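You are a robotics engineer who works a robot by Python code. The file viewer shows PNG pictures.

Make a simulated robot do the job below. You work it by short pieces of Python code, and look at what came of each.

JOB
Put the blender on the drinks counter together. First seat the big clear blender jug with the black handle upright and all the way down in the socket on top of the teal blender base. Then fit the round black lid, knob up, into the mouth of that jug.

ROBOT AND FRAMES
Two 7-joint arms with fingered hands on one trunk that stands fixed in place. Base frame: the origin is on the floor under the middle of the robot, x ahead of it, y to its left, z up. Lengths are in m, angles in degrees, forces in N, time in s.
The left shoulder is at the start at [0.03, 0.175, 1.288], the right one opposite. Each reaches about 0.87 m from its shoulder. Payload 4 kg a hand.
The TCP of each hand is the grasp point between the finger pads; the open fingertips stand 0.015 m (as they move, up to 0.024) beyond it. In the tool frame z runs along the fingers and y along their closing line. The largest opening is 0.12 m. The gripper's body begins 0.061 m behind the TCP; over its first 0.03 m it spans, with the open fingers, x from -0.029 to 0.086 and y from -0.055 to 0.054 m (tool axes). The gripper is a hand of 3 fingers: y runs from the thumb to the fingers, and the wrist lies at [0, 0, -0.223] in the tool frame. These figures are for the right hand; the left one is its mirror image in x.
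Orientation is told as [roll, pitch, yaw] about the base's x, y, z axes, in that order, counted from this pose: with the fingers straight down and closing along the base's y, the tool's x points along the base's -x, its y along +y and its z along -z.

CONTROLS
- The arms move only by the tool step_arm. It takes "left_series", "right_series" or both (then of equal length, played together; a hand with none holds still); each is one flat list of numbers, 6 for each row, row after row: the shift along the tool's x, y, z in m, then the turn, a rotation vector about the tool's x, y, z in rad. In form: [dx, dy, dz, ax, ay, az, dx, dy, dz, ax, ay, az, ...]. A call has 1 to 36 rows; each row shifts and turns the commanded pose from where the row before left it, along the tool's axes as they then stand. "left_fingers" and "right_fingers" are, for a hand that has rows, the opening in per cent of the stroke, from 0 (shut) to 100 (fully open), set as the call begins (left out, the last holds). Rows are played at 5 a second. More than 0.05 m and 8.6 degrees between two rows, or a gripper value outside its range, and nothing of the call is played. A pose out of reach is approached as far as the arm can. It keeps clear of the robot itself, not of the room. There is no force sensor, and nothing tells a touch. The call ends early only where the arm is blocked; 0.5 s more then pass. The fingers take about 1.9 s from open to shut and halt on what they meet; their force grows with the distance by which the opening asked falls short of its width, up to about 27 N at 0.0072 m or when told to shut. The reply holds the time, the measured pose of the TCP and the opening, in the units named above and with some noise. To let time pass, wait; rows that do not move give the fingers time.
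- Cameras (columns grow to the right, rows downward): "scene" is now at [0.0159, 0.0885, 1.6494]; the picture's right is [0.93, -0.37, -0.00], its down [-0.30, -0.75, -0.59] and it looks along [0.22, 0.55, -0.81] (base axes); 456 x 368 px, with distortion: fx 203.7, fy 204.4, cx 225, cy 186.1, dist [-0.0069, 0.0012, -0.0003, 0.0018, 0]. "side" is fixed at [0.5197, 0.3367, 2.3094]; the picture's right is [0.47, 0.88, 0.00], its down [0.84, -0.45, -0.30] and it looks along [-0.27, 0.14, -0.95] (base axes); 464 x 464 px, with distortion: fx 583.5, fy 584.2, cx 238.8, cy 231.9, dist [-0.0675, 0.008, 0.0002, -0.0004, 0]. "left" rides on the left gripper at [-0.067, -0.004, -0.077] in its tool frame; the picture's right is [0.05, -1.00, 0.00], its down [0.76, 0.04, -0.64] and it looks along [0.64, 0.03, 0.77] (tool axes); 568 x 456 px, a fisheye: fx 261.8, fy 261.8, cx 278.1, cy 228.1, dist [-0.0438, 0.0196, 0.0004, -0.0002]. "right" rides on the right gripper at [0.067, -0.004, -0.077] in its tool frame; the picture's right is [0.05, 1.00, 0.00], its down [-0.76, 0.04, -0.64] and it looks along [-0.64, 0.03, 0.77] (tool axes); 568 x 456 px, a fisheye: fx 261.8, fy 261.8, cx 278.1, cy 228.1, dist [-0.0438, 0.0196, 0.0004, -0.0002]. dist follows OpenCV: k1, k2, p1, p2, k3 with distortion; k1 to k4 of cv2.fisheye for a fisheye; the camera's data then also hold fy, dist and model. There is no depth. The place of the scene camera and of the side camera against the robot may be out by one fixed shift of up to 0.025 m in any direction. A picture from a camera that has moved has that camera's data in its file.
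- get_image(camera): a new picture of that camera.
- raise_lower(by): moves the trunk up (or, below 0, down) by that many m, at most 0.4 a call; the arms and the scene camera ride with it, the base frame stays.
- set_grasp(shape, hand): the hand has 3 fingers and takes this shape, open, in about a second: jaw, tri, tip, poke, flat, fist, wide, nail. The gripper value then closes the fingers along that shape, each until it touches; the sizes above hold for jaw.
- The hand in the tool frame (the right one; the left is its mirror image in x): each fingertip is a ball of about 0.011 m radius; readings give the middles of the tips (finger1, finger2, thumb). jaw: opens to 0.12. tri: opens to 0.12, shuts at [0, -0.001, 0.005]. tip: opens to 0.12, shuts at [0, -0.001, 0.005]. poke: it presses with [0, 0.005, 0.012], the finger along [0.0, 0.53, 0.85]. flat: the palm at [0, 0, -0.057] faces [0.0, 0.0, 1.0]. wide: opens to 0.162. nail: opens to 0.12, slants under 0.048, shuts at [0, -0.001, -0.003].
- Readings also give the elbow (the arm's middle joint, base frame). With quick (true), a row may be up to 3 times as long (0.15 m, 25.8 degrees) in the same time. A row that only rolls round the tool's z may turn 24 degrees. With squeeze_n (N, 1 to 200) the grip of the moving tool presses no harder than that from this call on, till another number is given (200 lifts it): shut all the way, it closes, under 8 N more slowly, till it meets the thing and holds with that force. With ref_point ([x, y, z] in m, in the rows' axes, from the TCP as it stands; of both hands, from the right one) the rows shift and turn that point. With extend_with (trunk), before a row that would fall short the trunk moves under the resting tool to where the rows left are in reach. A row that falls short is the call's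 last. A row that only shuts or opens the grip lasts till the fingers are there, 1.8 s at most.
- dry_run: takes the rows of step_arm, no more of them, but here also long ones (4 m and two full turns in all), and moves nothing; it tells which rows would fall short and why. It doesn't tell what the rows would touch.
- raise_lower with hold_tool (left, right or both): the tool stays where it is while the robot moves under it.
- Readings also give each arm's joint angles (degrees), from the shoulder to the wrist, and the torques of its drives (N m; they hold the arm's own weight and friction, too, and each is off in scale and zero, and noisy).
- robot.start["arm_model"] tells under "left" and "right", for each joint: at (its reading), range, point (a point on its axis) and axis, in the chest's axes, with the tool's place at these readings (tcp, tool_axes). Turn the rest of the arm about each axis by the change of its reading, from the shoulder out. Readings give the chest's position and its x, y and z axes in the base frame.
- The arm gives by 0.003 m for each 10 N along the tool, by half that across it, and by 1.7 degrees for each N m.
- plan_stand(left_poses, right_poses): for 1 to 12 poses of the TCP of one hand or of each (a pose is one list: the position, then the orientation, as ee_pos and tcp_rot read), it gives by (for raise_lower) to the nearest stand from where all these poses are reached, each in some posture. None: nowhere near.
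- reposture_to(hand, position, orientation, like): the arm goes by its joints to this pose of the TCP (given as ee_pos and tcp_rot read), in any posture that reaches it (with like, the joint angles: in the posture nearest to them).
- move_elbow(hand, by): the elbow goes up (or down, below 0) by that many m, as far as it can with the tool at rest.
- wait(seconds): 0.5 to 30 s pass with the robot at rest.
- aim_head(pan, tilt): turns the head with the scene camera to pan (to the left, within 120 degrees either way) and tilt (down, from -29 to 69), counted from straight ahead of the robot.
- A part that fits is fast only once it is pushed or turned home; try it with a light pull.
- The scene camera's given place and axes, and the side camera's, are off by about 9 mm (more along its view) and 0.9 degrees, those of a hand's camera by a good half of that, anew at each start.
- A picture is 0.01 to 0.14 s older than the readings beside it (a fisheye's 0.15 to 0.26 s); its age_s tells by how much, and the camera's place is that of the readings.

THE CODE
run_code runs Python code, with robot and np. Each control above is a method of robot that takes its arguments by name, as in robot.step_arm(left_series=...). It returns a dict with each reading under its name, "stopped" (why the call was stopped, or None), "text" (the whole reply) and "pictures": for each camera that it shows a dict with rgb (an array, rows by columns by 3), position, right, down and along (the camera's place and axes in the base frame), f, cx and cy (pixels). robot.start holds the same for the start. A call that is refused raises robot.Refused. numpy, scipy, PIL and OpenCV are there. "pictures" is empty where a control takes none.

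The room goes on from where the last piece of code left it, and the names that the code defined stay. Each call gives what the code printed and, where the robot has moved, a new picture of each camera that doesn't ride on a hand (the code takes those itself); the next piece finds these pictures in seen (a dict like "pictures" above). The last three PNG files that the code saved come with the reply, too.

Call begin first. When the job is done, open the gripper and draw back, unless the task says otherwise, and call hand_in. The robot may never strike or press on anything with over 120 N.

Request:
begin()

```text
The code runs in /workdir/runs/start0.
t: 0.0
left_ee_pos: [0.1524, 0.543, 1.2754]
left_tcp_rot: [0.0, 0.0, 0.0]
left_opening: 0.1199
left_shape: jaw
left_fingertips: [[-0.0153, 0.0716, 0.0048], [0.0156, 0.0708, 0.0053], [-0.0004, -0.0722, 0.0033]]
left_joint angles: [49.3, -8.2, -14.5, 106.6, -12.0, 63.6, 29.7]
left_joint torques: [-1.04, -10.33, 1.71, -5.74, 0.13, 0.0, -0.1]
left_elbow: [0.0139, 0.2867, 1.6034]
right_ee_pos: [0.4449, 0.0571, 1.2816]
right_tcp_rot: [0.0, 0.0, -0.1]
right_opening: 0.1198
right_shape: jaw
right_fingertips: [[0.0152, 0.0703, 0.0051], [-0.0153, 0.0703, 0.0056], [0.0005, -0.0722, 0.0033]]
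right_joint angles: [-34.9, 35.8, 0.6, 84.8, -17.5, 72.2, -47.3]
right_joint torques: [-4.86, -13.27, 2.04, -6.62, 0.08, 0.03, 0.19]
right_elbow: [0.2125, -0.1393, 1.5678]
trunk travel left (down, up): [-0.35, 0.19]
chest position: [0.0005, 0.0006, 1.2879]
chest axes: [[1.0, -0.0002, -0.0002], [0.0002, 1.0, -0.0001], [0.0002, 0.0001, 1.0]]
head pan, tilt: [68.1, 54.0]
at 0 s; pictures: scene, side
```

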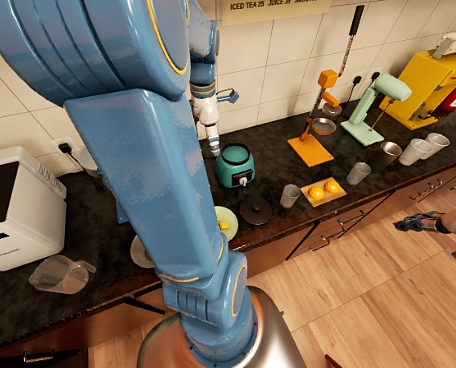

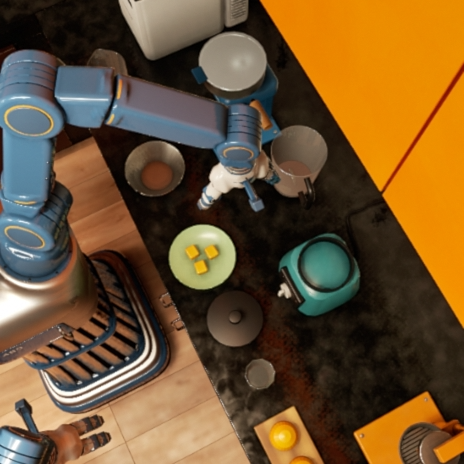

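```python
from PIL import Image
import cv2, json
print(robot.start.keys())
for k,v in robot.start['pictures'].items():
    print(k,{a:b for a,b in v.items() if a!='rgb'})
print(json.dumps(robot.start['arm_model']))
def save(p,name,s=2,crop=None):
    im=Image.fromarray(p['rgb'] if isinstance(p,dict) else p)
    if crop: im=im.crop(crop)
    im=im.resize((int(im.width*s),int(im.height*s)),Image.BICUBIC); im.save(name)
save(robot.start['pictures']['side'],'side.png',2.4)
save(robot.start['pictures']['scene'],'scene.png',2.5)
r=robot.get_image(camera='left'); 
print(r['text']); print({a:b for a,b in r['pictures']['left'].items() if a!='rgb'})
save(r['pictures']['left'],'left.png',2)
```

```text
dict_keys(['stopped', 'text', 't', 'left_ee_pos', 'left_tcp_rot', 'left_opening', 'left_shape', 'left_fingertips', 'left_joint angles', 'left_joint torques', 'left_elbow', 'right_ee_pos', 'right_tcp_rot', 'right_opening', 'right_shape', 'right_fingertips', 'right_joint angles', 'right_joint torques', 'right_elbow', 'trunk travel left (down, up)', 'chest position', 'chest axes', 'head pan, tilt', 'pictures', 'arm_model'])
scene {'position': array([0.0159, 0.0885, 1.6494]), 'right': array([ 9.280e-01, -3.726e-01, -2.000e-04]), 'down': array([-0.3017, -0.751 , -0.5874]), 'along': array([ 0.2187,  0.5452, -0.8093]), 'f': 203.7, 'cx': 225.0, 'cy': 186.1, 'fy': 204.4, 'dist': array([-0.0069,  0.0012, -0.0003,  0.0018,  0.    ]), 'model': 'radial', 'age_s': 0.044}
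right {'position': array([0.3767, 0.0553, 1.3605]), 'right': array([-0.0537,  0.9986, -0.    ]), 'down': array([0.7647, 0.0411, 0.6431]), 'along': array([ 0.6422,  0.0346, -0.7658]), 'f': 261.8, 'cx': 278.1, 'cy': 228.1, 'fy': 261.8, 'dist': array([-0.0438,  0.0196,  0.0004, -0.0002]), 'model': 'fisheye', 'age_s': 0.24}
left {'position': array([0.2192, 0.5393, 1.3518]), 'right': array([-0.0552, -0.9984, -0.0014]), 'down': array([-0.7638,  0.0414,  0.6441]), 'along': array([-0.6431,  0.0367, -0.765 ]), 'f': 261.8, 'cx': 278.1, 'cy': 228.1, 'fy': 261.8, 'dist': array([-0.0438,  0.0196,  0.0004, -0.0002]), 'model': 'fisheye', 'age_s': 0.24}
side {'position': array([0.5197, 0.3367, 2.3094]), 'right': array([0.4681, 0.8837, 0.    ]), 'down': array([ 0.8429, -0.4464, -0.3004]), 'along': array([-0.2655,  0.1406, -0.9538]), 'f': 583.5, 'cx': 238.8, 'cy': 231.9, 'fy': 584.2, 'dist': array([-0.0675,  0.008 ,  0.0002, -0.0004,  0.    ]), 'model': 'radial', 'age_s': 0.072}
{"left": {"at": [49.3, -8.22, -14.53, 106.65, -11.96, 63.59, 29.65], "range": [[-129.0, 129.0], [-84.0, 118.0], [-147.0, 147.0], [2.0, 147.0], [-164.0, 164.0], [-115.0, 115.0], [-172.0, 172.0]], "point": [[0.0297, 0.1201, -0.1501], [0.0297, 0.1749, 0.0002], [0.0204, 0.1986, 0.0967], [0.0142, 0.2857, 0.3157], [0.0591, 0.3796, 0.3035], [0.1517, 0.5422, 0.2107], [0.1517, 0.5422, 0.1407]], "axis": [[-0.0002, 0.3428, 0.9394], [-0.7581, 0.6126, -0.2238], [0.0935, -0.2375, -0.9669], [-0.8957, 0.4039, -0.1858], [-0.4433, -0.7784, 0.4446], [-0.869, 0.4948, -0.0002], [-0.0003, -0.0001, 1.0]], "slides": [false, false, false, false, false, false, false], "tcp": [0.1517, 0.5422, -0.0119], "tool_axes": [[-1.0, 0.0, -0.0003], [0.0, 1.0, 0.0001], [0.0003, 0.0001, -1.0]]}, "right": {"at": [-34.85, 35.78, 0.64, 84.82, -17.47, 72.16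, -47.32], "range": [[-129.0, 129.0], [-84.0, 118.0], [-147.0, 147.0], [2.0, 147.0], [-164.0, 164.0], [-115.0, 115.0], [-172.0, 172.0]], "point": [[0.0297, -0.1202, -0.1501], [0.0297, -0.1751, 0.0002], [0.0776, -0.1715, 0.0877], [0.213, -0.1401, 0.2781], [0.2969, -0.0774, 0.2807], [0.4431, 0.0573, 0.2167], [0.4431, 0.0573, 0.1467]], "axis": [[0.0002, 0.343, -0.9394], [-0.5716, 0.7708, 0.2813], [0.4795, 0.0356, 0.8768], [-0.579, 0.7636, 0.2857], [0.7, 0.6452, -0.3061], [-0.6778, 0.7353, -0.0001], [0.0003, 0.0001, -1.0]], "slides": [false, false, false, false, false, false, false], "tcp": [0.4432, 0.0574, -0.0059], "tool_axes": [[-1.0, 0.0002, -0.0003], [0.0002, 1.0, 0.0001], [0.0003, 0.0001, -1.0]]}}
taken
{'position': array([0.2192, 0.5393, 1.3518]), 'right': array([-0.0552, -0.9984, -0.0014]), 'down': array([-0.7638,  0.0414,  0.6441]), 'along': array([-0.6431,  0.0367, -0.765 ]), 'f': 261.8, 'cx': 278.1, 'cy': 228.1, 'fy': 261.8, 'dist': array([-0.0438,  0.0196,  0.0004, -0.0002]), 'model': 'fisheye', 'age_s': 0.24}
at 0 s; pictures: side.png, scene.png, left.png
```

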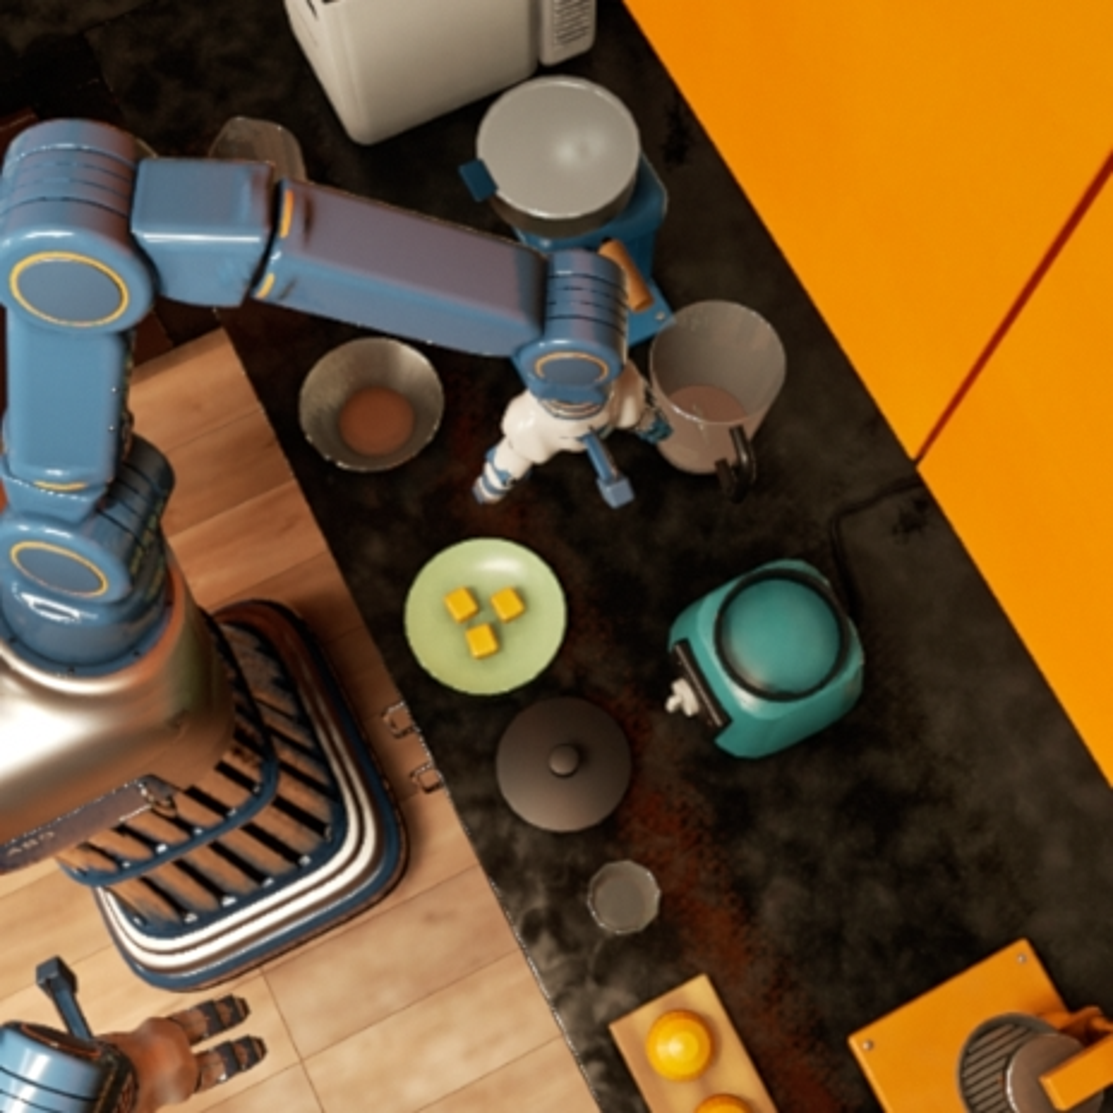

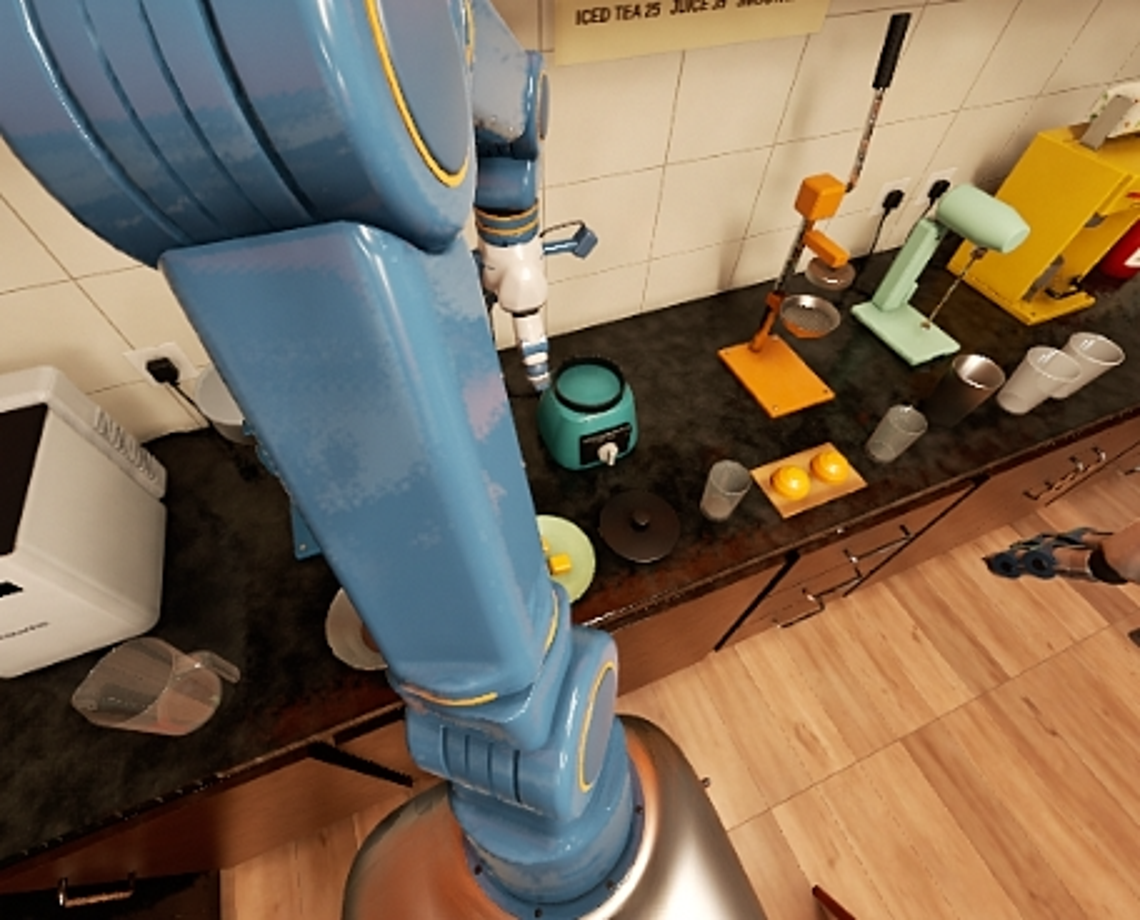

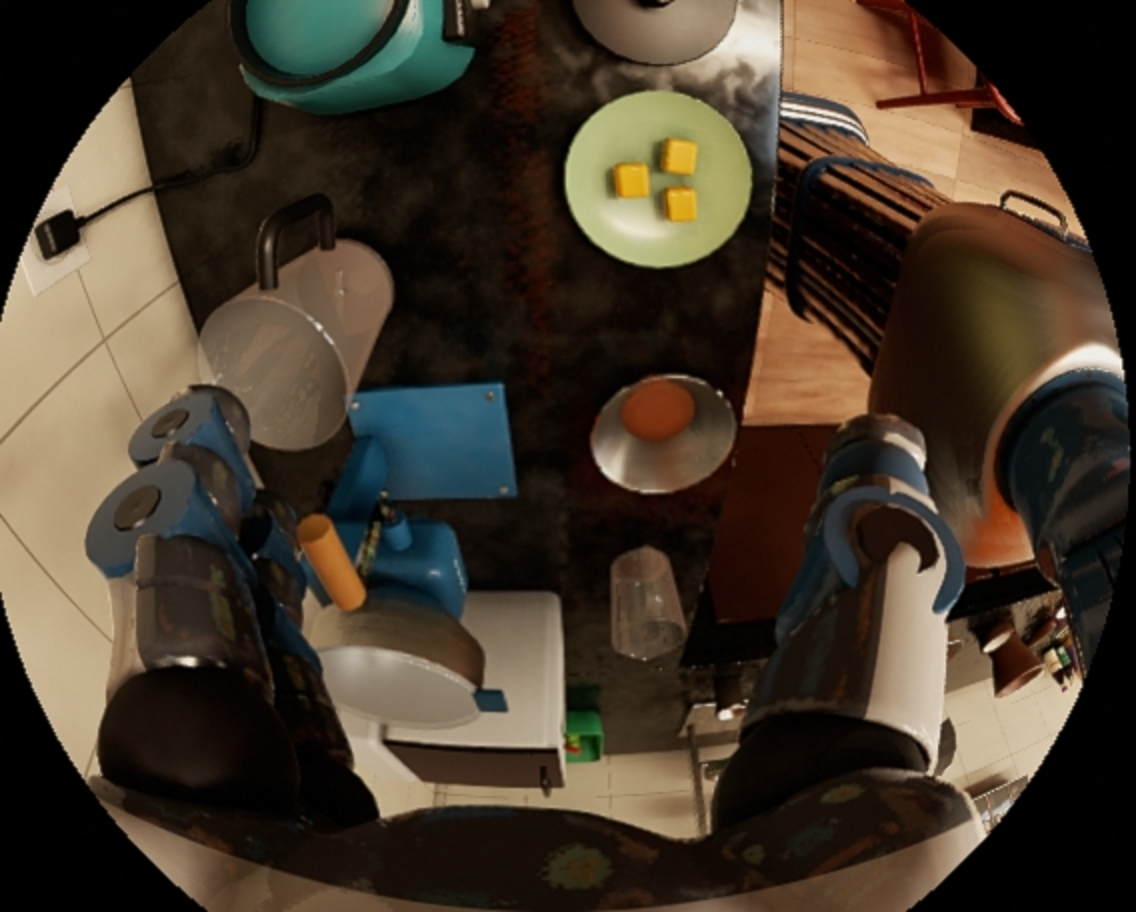

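```python
from scipy.spatial.transform import Rotation as Rot
from scipy.optimize import least_squares
np.set_printoptions(precision=4,suppress=True,linewidth=160)
def KK(p): return np.array([[p['f'],0,p['cx']],[0,p['fy'],p['cy']],[0,0,1.]])
def RC(p):
    M=np.array([p['right'],p['down'],p['along']],float).T
    u,s,vt=np.linalg.svd(M); return u@vt
def ray(p,uv):
    uv=np.array(uv,float).reshape(-1,1,2)
    if p['model']=='fisheye':
        x=(uv[:,0,0]-p['cx'])/p['f']; y=(uv[:,0,1]-p['cy'])/p['fy']
        td=np.hypot(x,y); th=td.copy(); k=p['dist']
        for _ in range(20):
            t2=th*th
            f=th*(1+k[0]*t2+k[1]*t2**2+k[2]*t2**3+k[3]*t2**4)-td
            df=1+3*k[0]*t2+5*k[1]*t2**2+7*k[2]*t2**3+9*k[3]*t2**4
            th-=f/df
        s=np.sin(th)/np.maximum(td,1e-9)
        d=np.stack([x*s,y*s,np.cos(th)],1)
    else:
        n=cv2.undistortPoints(uv,KK(p),np.array(p['dist'])).reshape(-1,2)
        d=np.c_[n,np.ones(len(n))]
    d=d@RC(p).T
    d/=np.linalg.norm(d,axis=1,keepdims=True)
    return d[0] if len(d)==1 else d
def proj(p,X):
    X=np.array(X,float).reshape(-1,3)
    c=(X-p['position'])@RC(p)
    if p['model']=='fisheye':
        r=np.hypot(c[:,0],c[:,1]); th=np.arctan2(r,c[:,2]); k=p['dist']; t2=th*th
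        td=th*(1+k[0]*t2+k[1]*t2**2+k[2]*t2**3+k[3]*t2**4)
        uv=np.stack([p['cx']+p['f']*td*c[:,0]/np.maximum(r,1e-9),p['cy']+p['fy']*td*c[:,1]/np.maximum(r,1e-9)],1)
    else:
        uv=cv2.projectPoints(c,np.zeros(3),np.zeros(3),KK(p),np.array(p['dist']))[0].reshape(-1,2)
    return uv[0] if len(uv)==1 else uv
def atz(p,uv,z):
    d=np.atleast_2d(ray(p,uv)); t=(z-p['position'][2])/d[:,2]
    X=p['position']+d*t[:,None]
    return X[0] if len(X)==1 else X
def tri(*obs):
    A=np.zeros((3,3)); b=np.zeros(3)
    for p,uv in obs:
        d=ray(p,uv); M=np.eye(3)-np.outer(d,d); A+=M; b+=M@p['position']
    X=np.linalg.solve(A,b)
    return X,[round(float(np.linalg.norm(np.cross(X-p['position'],ray(p,uv)))),4) for p,uv in obs]
S0=robot.start['pictures']['side']; C0=robot.start['pictures']['scene']; L0=r['pictures']['left']
def u(x,y,s): return ((x+.5)/s-.5,(y+.5)/s-.5)
print('knob',tri((S0,u(564,760,2.4)),(C0,u(641,516,2.5))))
print('cube1',tri((S0,u(508,603,2.4)),(L0,u(631,179,2))))
print('cube2',tri((S0,u(461,604,2.4)),(L0,u(681,204,2))))
print('cube3',tri((S0,u(482,641,2.4)),(L0,u(680,156,2))))
print('socket',tri((S0,u(783,633,2.4)),(C0,u(589,384,2.5))))
print('jug top',tri((S0,u(718,362,2.4)),(L0,u(272,368,2))))
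print('screw',tri((S0,u(661,317,2.4)),(L0,u(356,405,2))))
print('orange plate corner',tri((S0,u(850,1040,2.4)),(C0,u(773,416,2.5))),tri((S0,u(1025,940,2.4)),(C0,u(719,350,2.5))))
print('shaver handle',tri((S0,u(640,303,2.4)),(L0,u(316,530,2))))
print('shaver top',tri((S0,u(558,148,2.4)),(L0,u(385,688,2))))
print('handle top', tri((S0,u(737,430,2.4)),(L0,u(268,285,2))))
```

```text
knob (array([0.3071, 0.4417, 0.8976]), [0.0078, 0.0078])
cube1 (array([0.1253, 0.4691, 0.8269]), [0.0059, 0.0059])
cube2 (array([0.1023, 0.4209, 0.8336]), [0.0038, 0.0038])
cube3 (array([0.1535, 0.4234, 0.8423]), [0.0053, 0.0053])
socket (array([0.3104, 0.6805, 0.9881]), [0.007, 0.007])
jug top (array([0.0755, 0.7329, 1.0853]), [0.0053, 0.0053])
screw (array([-0.0571,  0.7563,  0.9333]), [0.006, 0.006])
orange plate corner (array([0.6798, 0.5661, 0.8629]), [0.0103, 0.0103]) (array([0.679 , 0.7704, 0.8709]), [0.0121, 0.0121])
shaver handle (array([0.0275, 0.6729, 1.1823]), [0.0075, 0.0075])
shaver top (array([-0.1461,  0.684 ,  1.1918]), [0.01, 0.01])
handle top (array([0.1422, 0.7092, 1.0959]), [0.0009, 0.0009])
at 0 s; pictures: none, as the robot has not moved
```

```python
r=robot.aim_head(pan=55,tilt=10); print(r['pictures'].keys())
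C1=robot.get_image(camera='scene')['pictures']['scene']; save(C1,'a.png',2.2)
print({a:b for a,b in C1.items() if a!='rgb'})
r=robot.aim_head(pan=55,tilt=45)
C2=robot.get_image(camera='scene')['pictures']['scene']; save(C2,'b.png',2.2)
R0=robot.get_image(camera='right')['pictures']['right']; save(R0,'c.png',1.6)
```

```text
dict_keys([])
{'position': array([0.055 , 0.1068, 1.7405]), 'right': array([ 0.8197, -0.5728, -0.0002]), 'down': array([-0.0999, -0.1426, -0.9847]), 'along': array([ 0.5641,  0.8072, -0.1741]), 'f': 203.7, 'cx': 225.0, 'cy': 186.1, 'fy': 204.4, 'dist': array([-0.0069,  0.0012, -0.0003,  0.0018,  0.    ]), 'model': 'radial', 'age_s': 0.053}
at 3 s; pictures: scene, side, a.png, b.png, c.png
```

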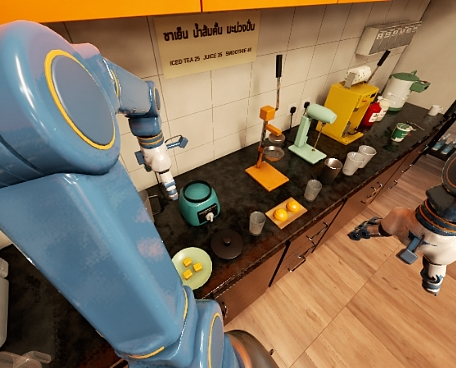

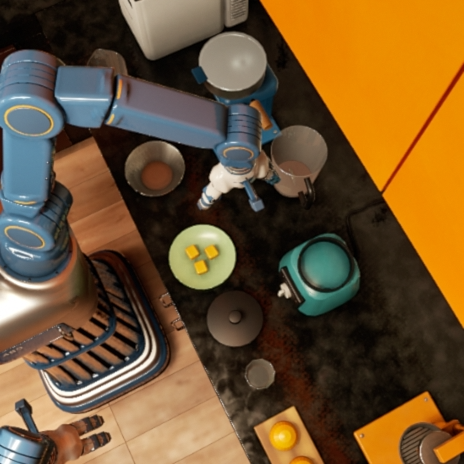

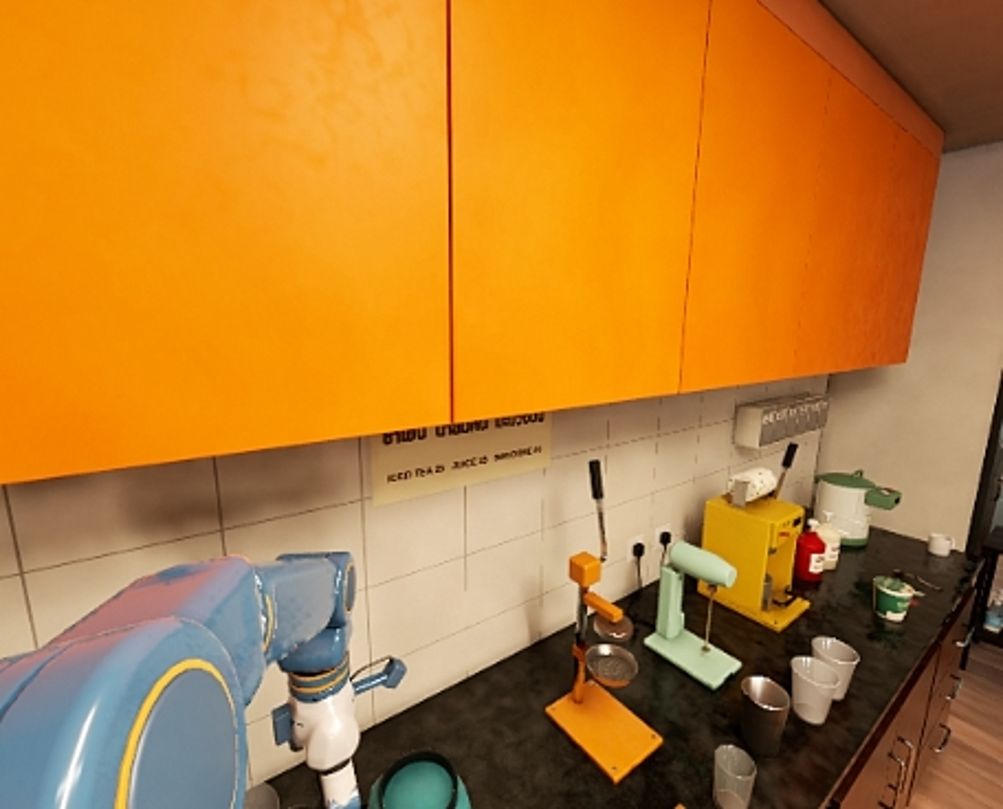

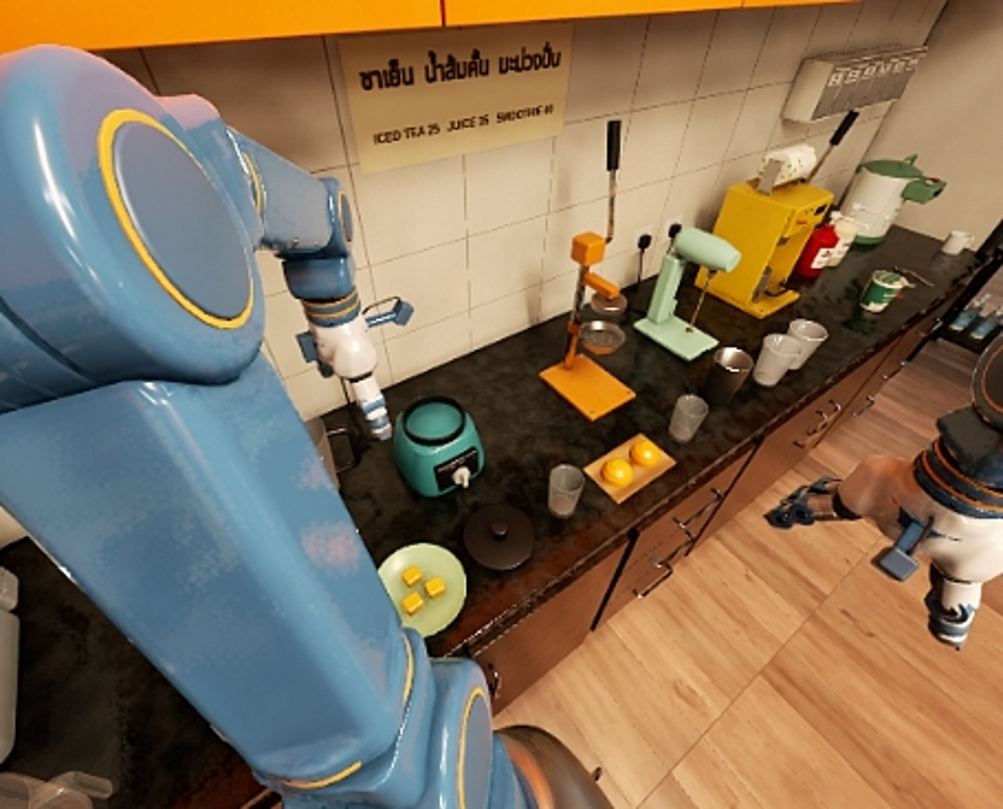

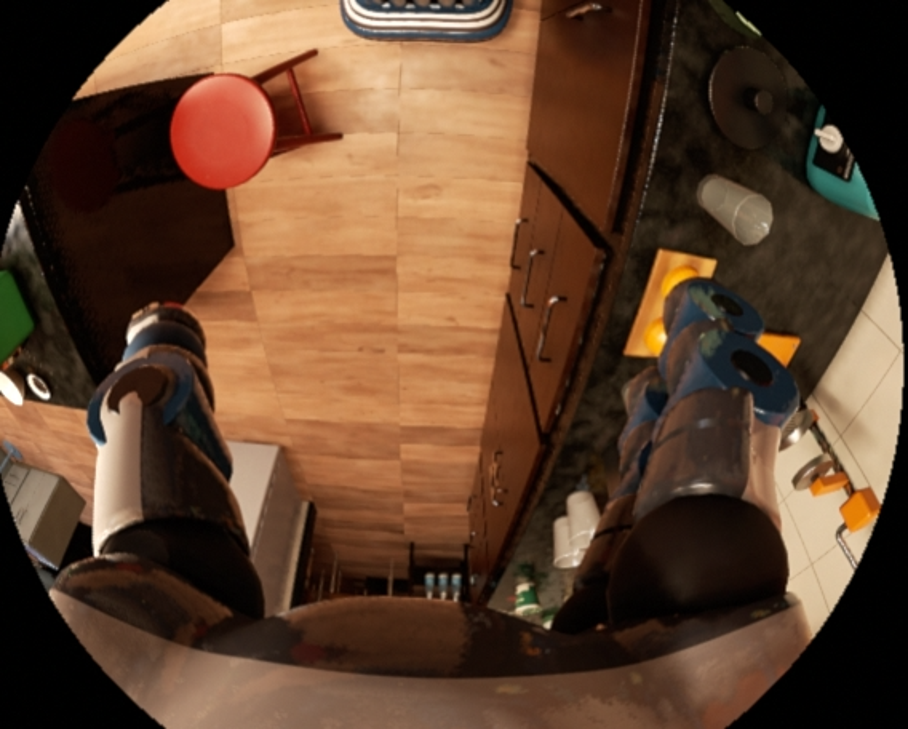

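```python
print('cab',tri((S0,u(918,465,2.4)),(C1,u(452,423,2.2)),(C2,u(443,25,2.2))))
print('knob',tri((S0,u(564,760,2.4)),(C0,u(641,516,2.5)),(R0,u(763,101,1.6)),(C2,u(500,530,2.2))))
R_0=np.diag([-1.,1,-1])
def rpy2R(rpy): return Rot.from_euler('xyz',rpy,degrees=True).as_matrix()@R_0
def R2rpy(R): return Rot.from_matrix(R@R_0.T).as_euler('xyz',degrees=True)
st={'r':robot.start}
def pose(h='left',r=None):
    r=r or st['r']; return np.array(r[h+'_ee_pos']),rpy2R(r[h+'_tcp_rot'])
def rd(r=None,h='left'):
    r=r or st['r']
    print('t',r['t'],'stop',r['stopped'],'pos',r[h+'_ee_pos'],'rot',r[h+'_tcp_rot'],'open',r[h+'_opening'],'\n  q',r[h+'_joint angles'],'tau',r[h+'_joint torques'],'elbow',r[h+'_elbow'],'chest',r['chest position'][2])
cmd={'left':(np.array([0.1524,0.543,1.2754]),rpy2R([0,0,0])),'right':(np.array([0.4449,0.0571,1.2816]),rpy2R([0,0,0]))}
def rows_to(p0,R0_,p1,R1,step=0.03,ang=6.0,nmin=1):
    rv=Rot.from_matrix(R0_.T@R1).as_rotvec()
    n=int(max(nmin,np.ceil(np.linalg.norm(p1-p0)/step-1e-6),np.ceil(np.degrees(np.linalg.norm(rv))/ang-1e-6)))
    rows=[];R=R0_.copy()
    for i in range(n):
        rows.append(list(R.T@(p1-p0)/n)+list(rv/n)); R=R@Rot.from_rotvec(rv/n).as_matrix()
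    return rows
def flat(rows): return [float(x) for r_ in rows for x in r_]
def move(p=None,R=None,h='left',step=0.03,ang=6.0,fingers=None,dry=False,meas=False,show=True,**kw):
    p0,R0_=pose(h) if meas else cmd[h]
    p=p0 if p is None else np.array(p,float); R=R0_ if R is None else np.array(R,float)
    if R.shape==(3,): R=rpy2R(R)
    rows=rows_to(p0,R0_,p,R,step,ang)
    if dry:
        if len(rows)>36: rows=rows_to(p0,R0_,p,R,step*2,ang*2)
        r_=robot.dry_run(**{h+'_series':flat(rows)}); print(r_['text']); return r_
    for i in range(0,len(rows),36):
        a={h+'_series':flat(rows[i:i+36])}; a.update(kw)
        if fingers is not None: a[h+'_fingers']=fingers
        r_=robot.step_arm(**a); st['r']=r_
        if r_['stopped']: break
    if r_['stopped']:
        cmd[h]=pose(h); print(r_['text'])
    else: cmd[h]=(p,R)
    if show: rd(r_,h)
    return r_
def img(c='left'):
    return robot.get_image(camera=c)['pictures'][c]
r=robot.wait(seconds=0.5); st['r']=r; print(r['text'])
```

```text
cab (array([0.3573, 0.6327, 1.6144]), [0.0108, 0.0067, 0.0044])
knob (array([0.3068, 0.4441, 0.9   ]), [0.0103, 0.0058, 0.006, 0.0052])
t: 3.4
left_ee_pos: [0.1524, 0.543, 1.2754]
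left_tcp_rot: [0.0, 0.0, 0.0]
left_opening: 0.1199
left_shape: jaw
left_fingertips: [[-0.0153, 0.0716, 0.0048], [0.0156, 0.0708, 0.0053], [-0.0004, -0.0722, 0.0033]]
left_joint angles: [49.3, -8.2, -14.5, 106.6, -12.0, 63.6, 29.7]
left_joint torques: [-0.95, -10.09, 2.04, -5.25, 0.09, 0.02, -0.09]
left_elbow: [0.0139, 0.2867, 1.6034]
right_ee_pos: [0.4449, 0.0571, 1.2816]
right_tcp_rot: [0.0, 0.0, -0.1]
right_opening: 0.1198
right_shape: jaw
right_fingertips: [[0.0152, 0.0703, 0.0051], [-0.0153, 0.0703, 0.0056], [0.0005, -0.0722, 0.0033]]
right_joint angles: [-34.9, 35.8, 0.6, 84.8, -17.5, 72.2, -47.3]
right_joint torques: [-5.21, -13.44, 1.95, -6.27, 0.06, 0.03, 0.21]
right_elbow: [0.2125, -0.1393, 1.5678]
trunk travel left (down, up): [-0.35, 0.19]
chest position: [0.0005, 0.0006, 1.2879]
chest axes: [[1.0, -0.0002, -0.0003], [0.0002, 1.0, -0.0001], [0.0003, 0.0001, 1.0]]
head pan, tilt: [55.1, 45.1]
at 3 s; pictures: scene, side
```

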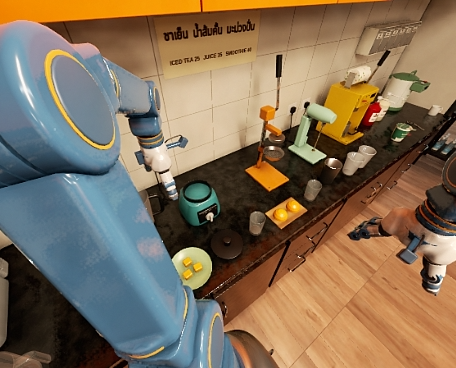

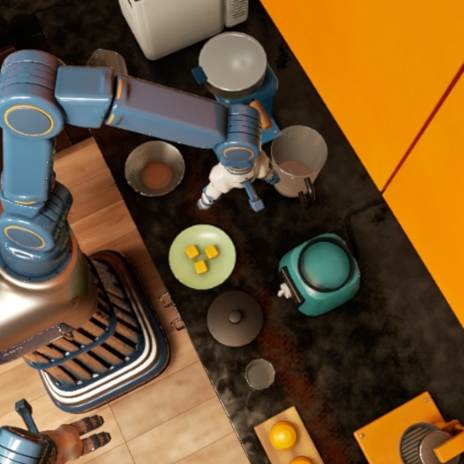

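```python
V={}
move([0.30,0.55,1.24]); robot.wait(seconds=0.5); V['a']=img(); save(V['a'],'a.png',2)
move([0.40,0.60,1.18]); robot.wait(seconds=0.5); V['b']=img(); save(V['b'],'b.png',2)
move([0.30,0.52,1.16],[0,0,-60]); robot.wait(seconds=0.5); V['c']=img(); save(V['c'],'c.png',2)
```

```text
t 5.2 stop None pos [0.3007, 0.5488, 1.2412] rot [0.0, 0.0, 0.0] open 0.1199 
  q [40.9, 9.4, -7.1, 93.0, -13.7, 63.3, 46.9] tau [-2.3, -14.61, 2.0, -5.12, 0.13, -0.08, -0.12] elbow [0.0961, 0.3432, 1.5696] chest 1.2879
t 7.3 stop None pos [0.3996, 0.6001, 1.1809] rot [0.0, 0.0, 0.0] open 0.1199 
  q [40.3, 32.0, -6.7, 66.7, -11.3, 67.4, 47.5] tau [-4.18, -19.69, 1.68, -5.28, 0.06, -0.11, -0.07] elbow [0.1859, 0.3953, 1.4901] chest 1.288
t 10.3 stop None pos [0.3003, 0.518, 1.1605] rot [0.0, 0.1, -60.0] open 0.1199 
  q [47.8, 12.4, 0.8, 105.1, -18.5, 48.8, -6.5] tau [-3.08, -14.63, 2.22, -4.49, 0.04, 0.04, -0.05] elbow [0.1031, 0.3568, 1.5563] chest 1.2879
at 11 s; pictures: scene, side, a.png, b.png, c.png
```

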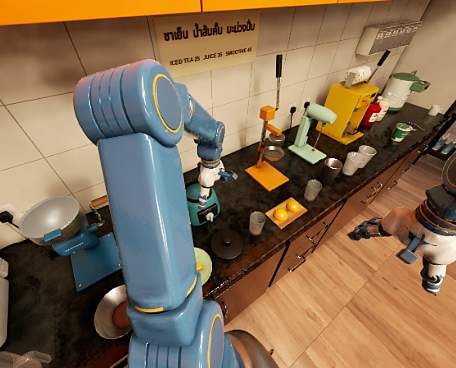

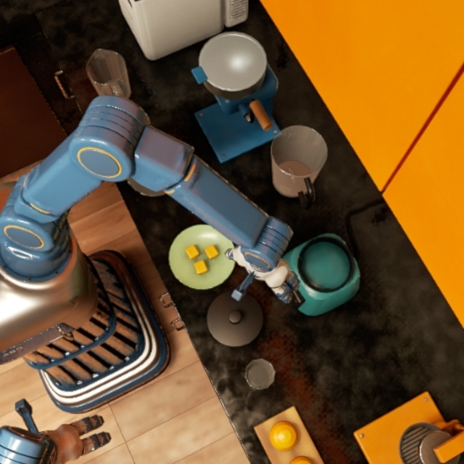

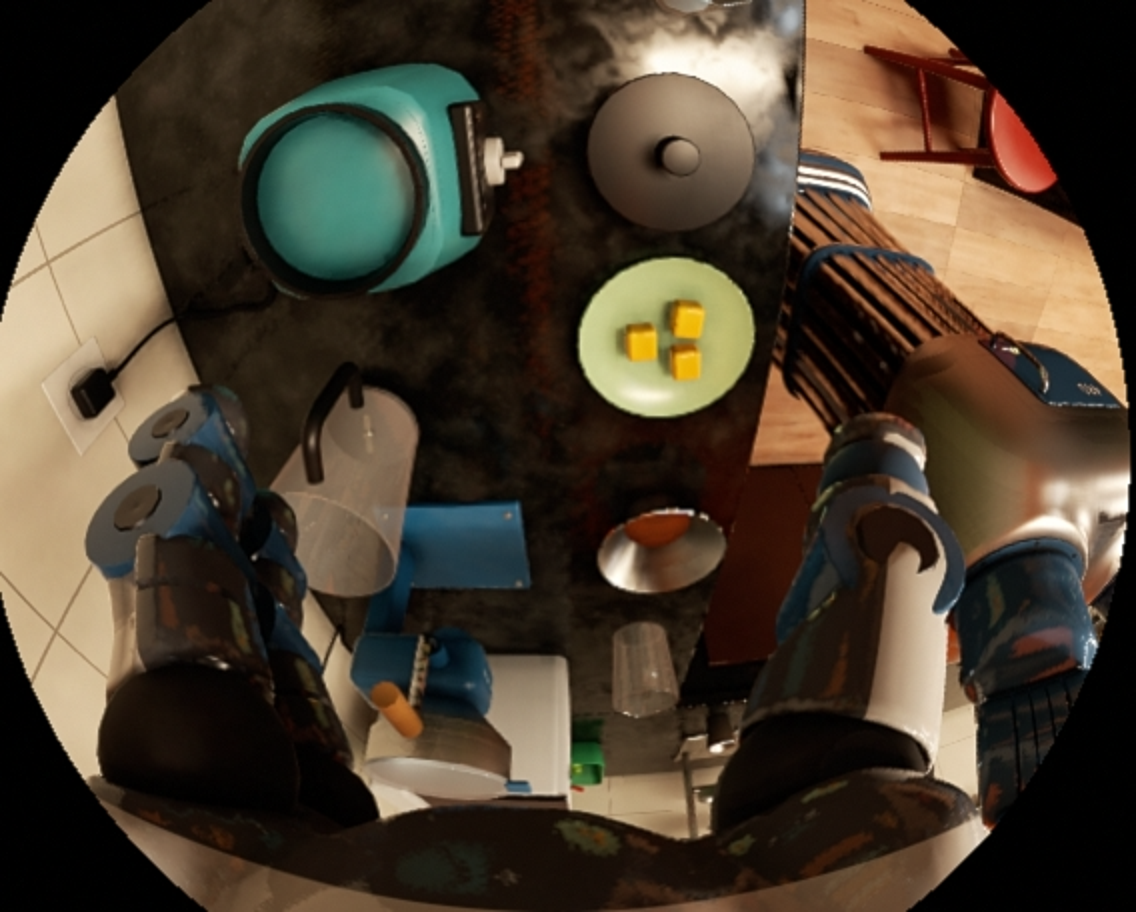

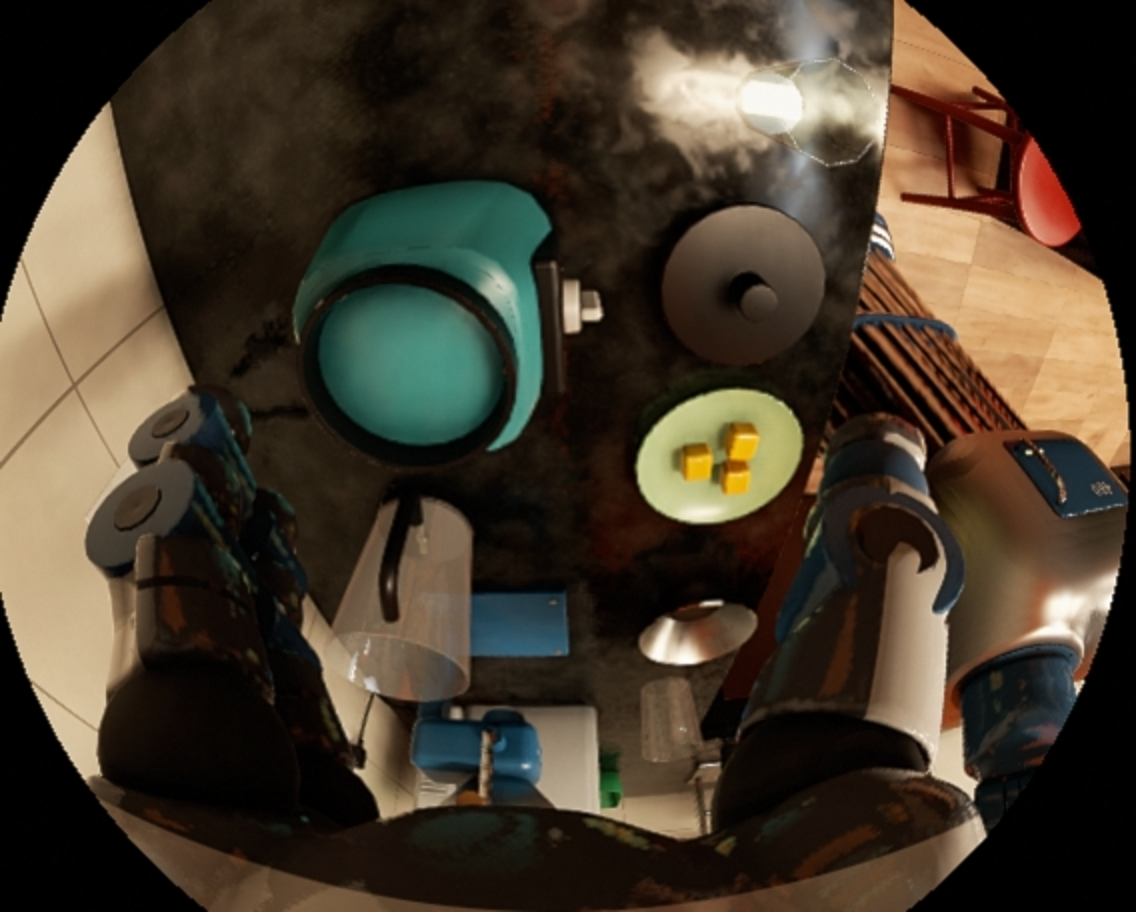

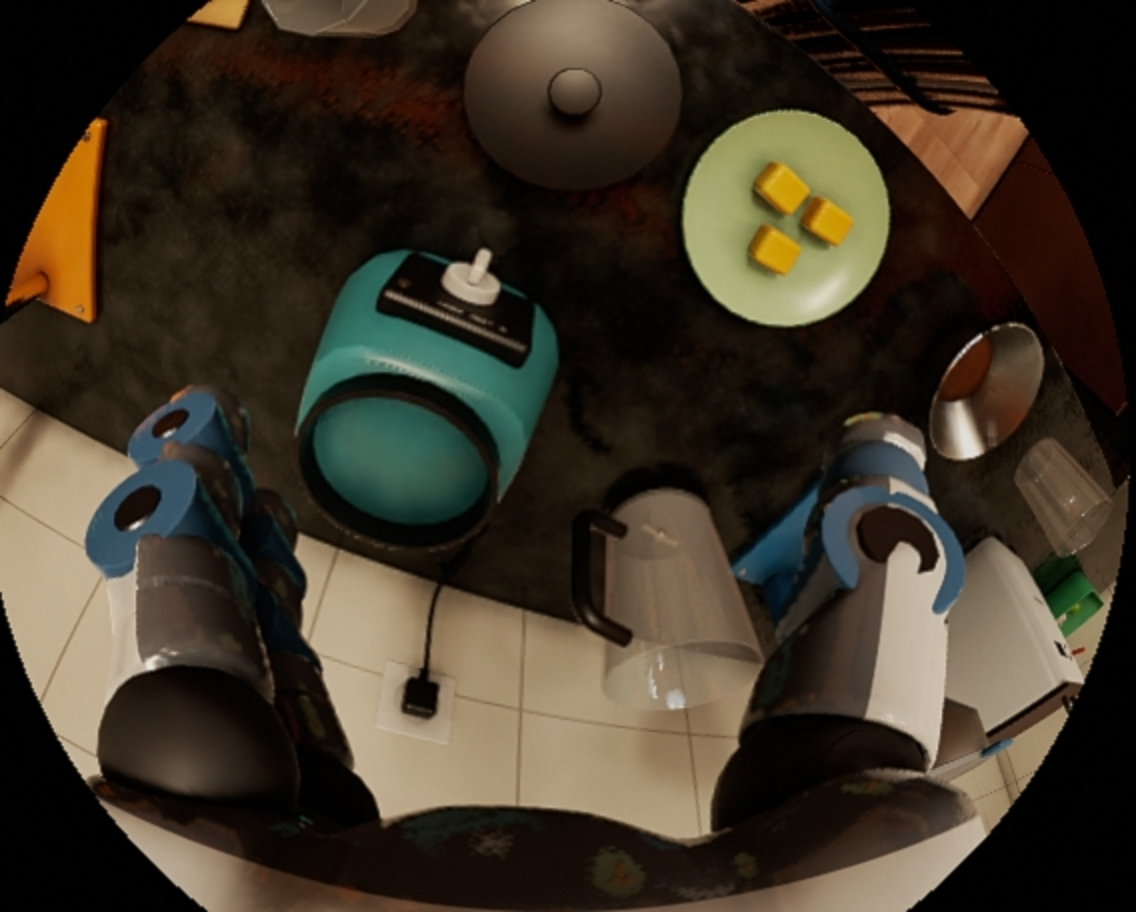

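```python
move([0.18,0.56,1.17],[0,0,-80]); robot.wait(seconds=0.5); V['d']=img(); save(V['d'],'a.png',2)
move([0.30,0.66,1.13],[0,0,-90]); robot.wait(seconds=0.5); V['e']=img(); save(V['e'],'b.png',2)
move([0.30,0.66,1.18],[0,0,-45]);
move([0.18,0.72,1.18],[0,0,0]); robot.wait(seconds=0.5); V['f']=img(); save(V['f'],'c.png',2)
```

```text
t 12.3 stop None pos [0.1807, 0.5596, 1.1706] rot [0.2, -0.1, -80.1] open 0.1199 
  q [61.7, 4.9, -3.9, 110.1, -10.5, 47.0, -49.7] tau [-1.82, -14.33, 1.11, -4.81, 0.01, 0.14, -0.05] elbow [0.0546, 0.3431, 1.5782] chest 1.2879
t 14.5 stop None pos [0.299, 0.6604, 1.1294] rot [0.1, -0.3, -90.2] open 0.1199 
  q [59.8, 31.4, 2.5, 72.5, -13.5, 59.9, -52.8] tau [-3.21, -20.6, 1.59, -5.21, 0.04, 0.02, -0.03] elbow [0.1334, 0.4295, 1.48] chest 1.2892
t 16.9 stop None pos [0.2993, 0.6599, 1.1809] rot [0.1, -0.1, -44.8] open 0.1199 
  q [53.0, 27.7, -6.7, 69.9, -7.8, 65.5, -11.2] tau [-2.81, -19.4, 1.53, -5.36, 0.08, -0.05, -0.07] elbow [0.1386, 0.4107, 1.4977] chest 1.2892
t 19.0 stop None pos [0.1802, 0.7198, 1.1808] rot [-0.1, -0.2, 0.1] open 0.1199 
  q [62.9, 28.3, -16.0, 66.0, 3.1, 67.2, 13.6] tau [-1.94, -19.42, 0.04, -5.35, 0.0, -0.06, -0.11] elbow [0.1072, 0.4306, 1.4885] chest 1.2885
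at 19 s; pictures: scene, side, a.png, b.png, c.png
```

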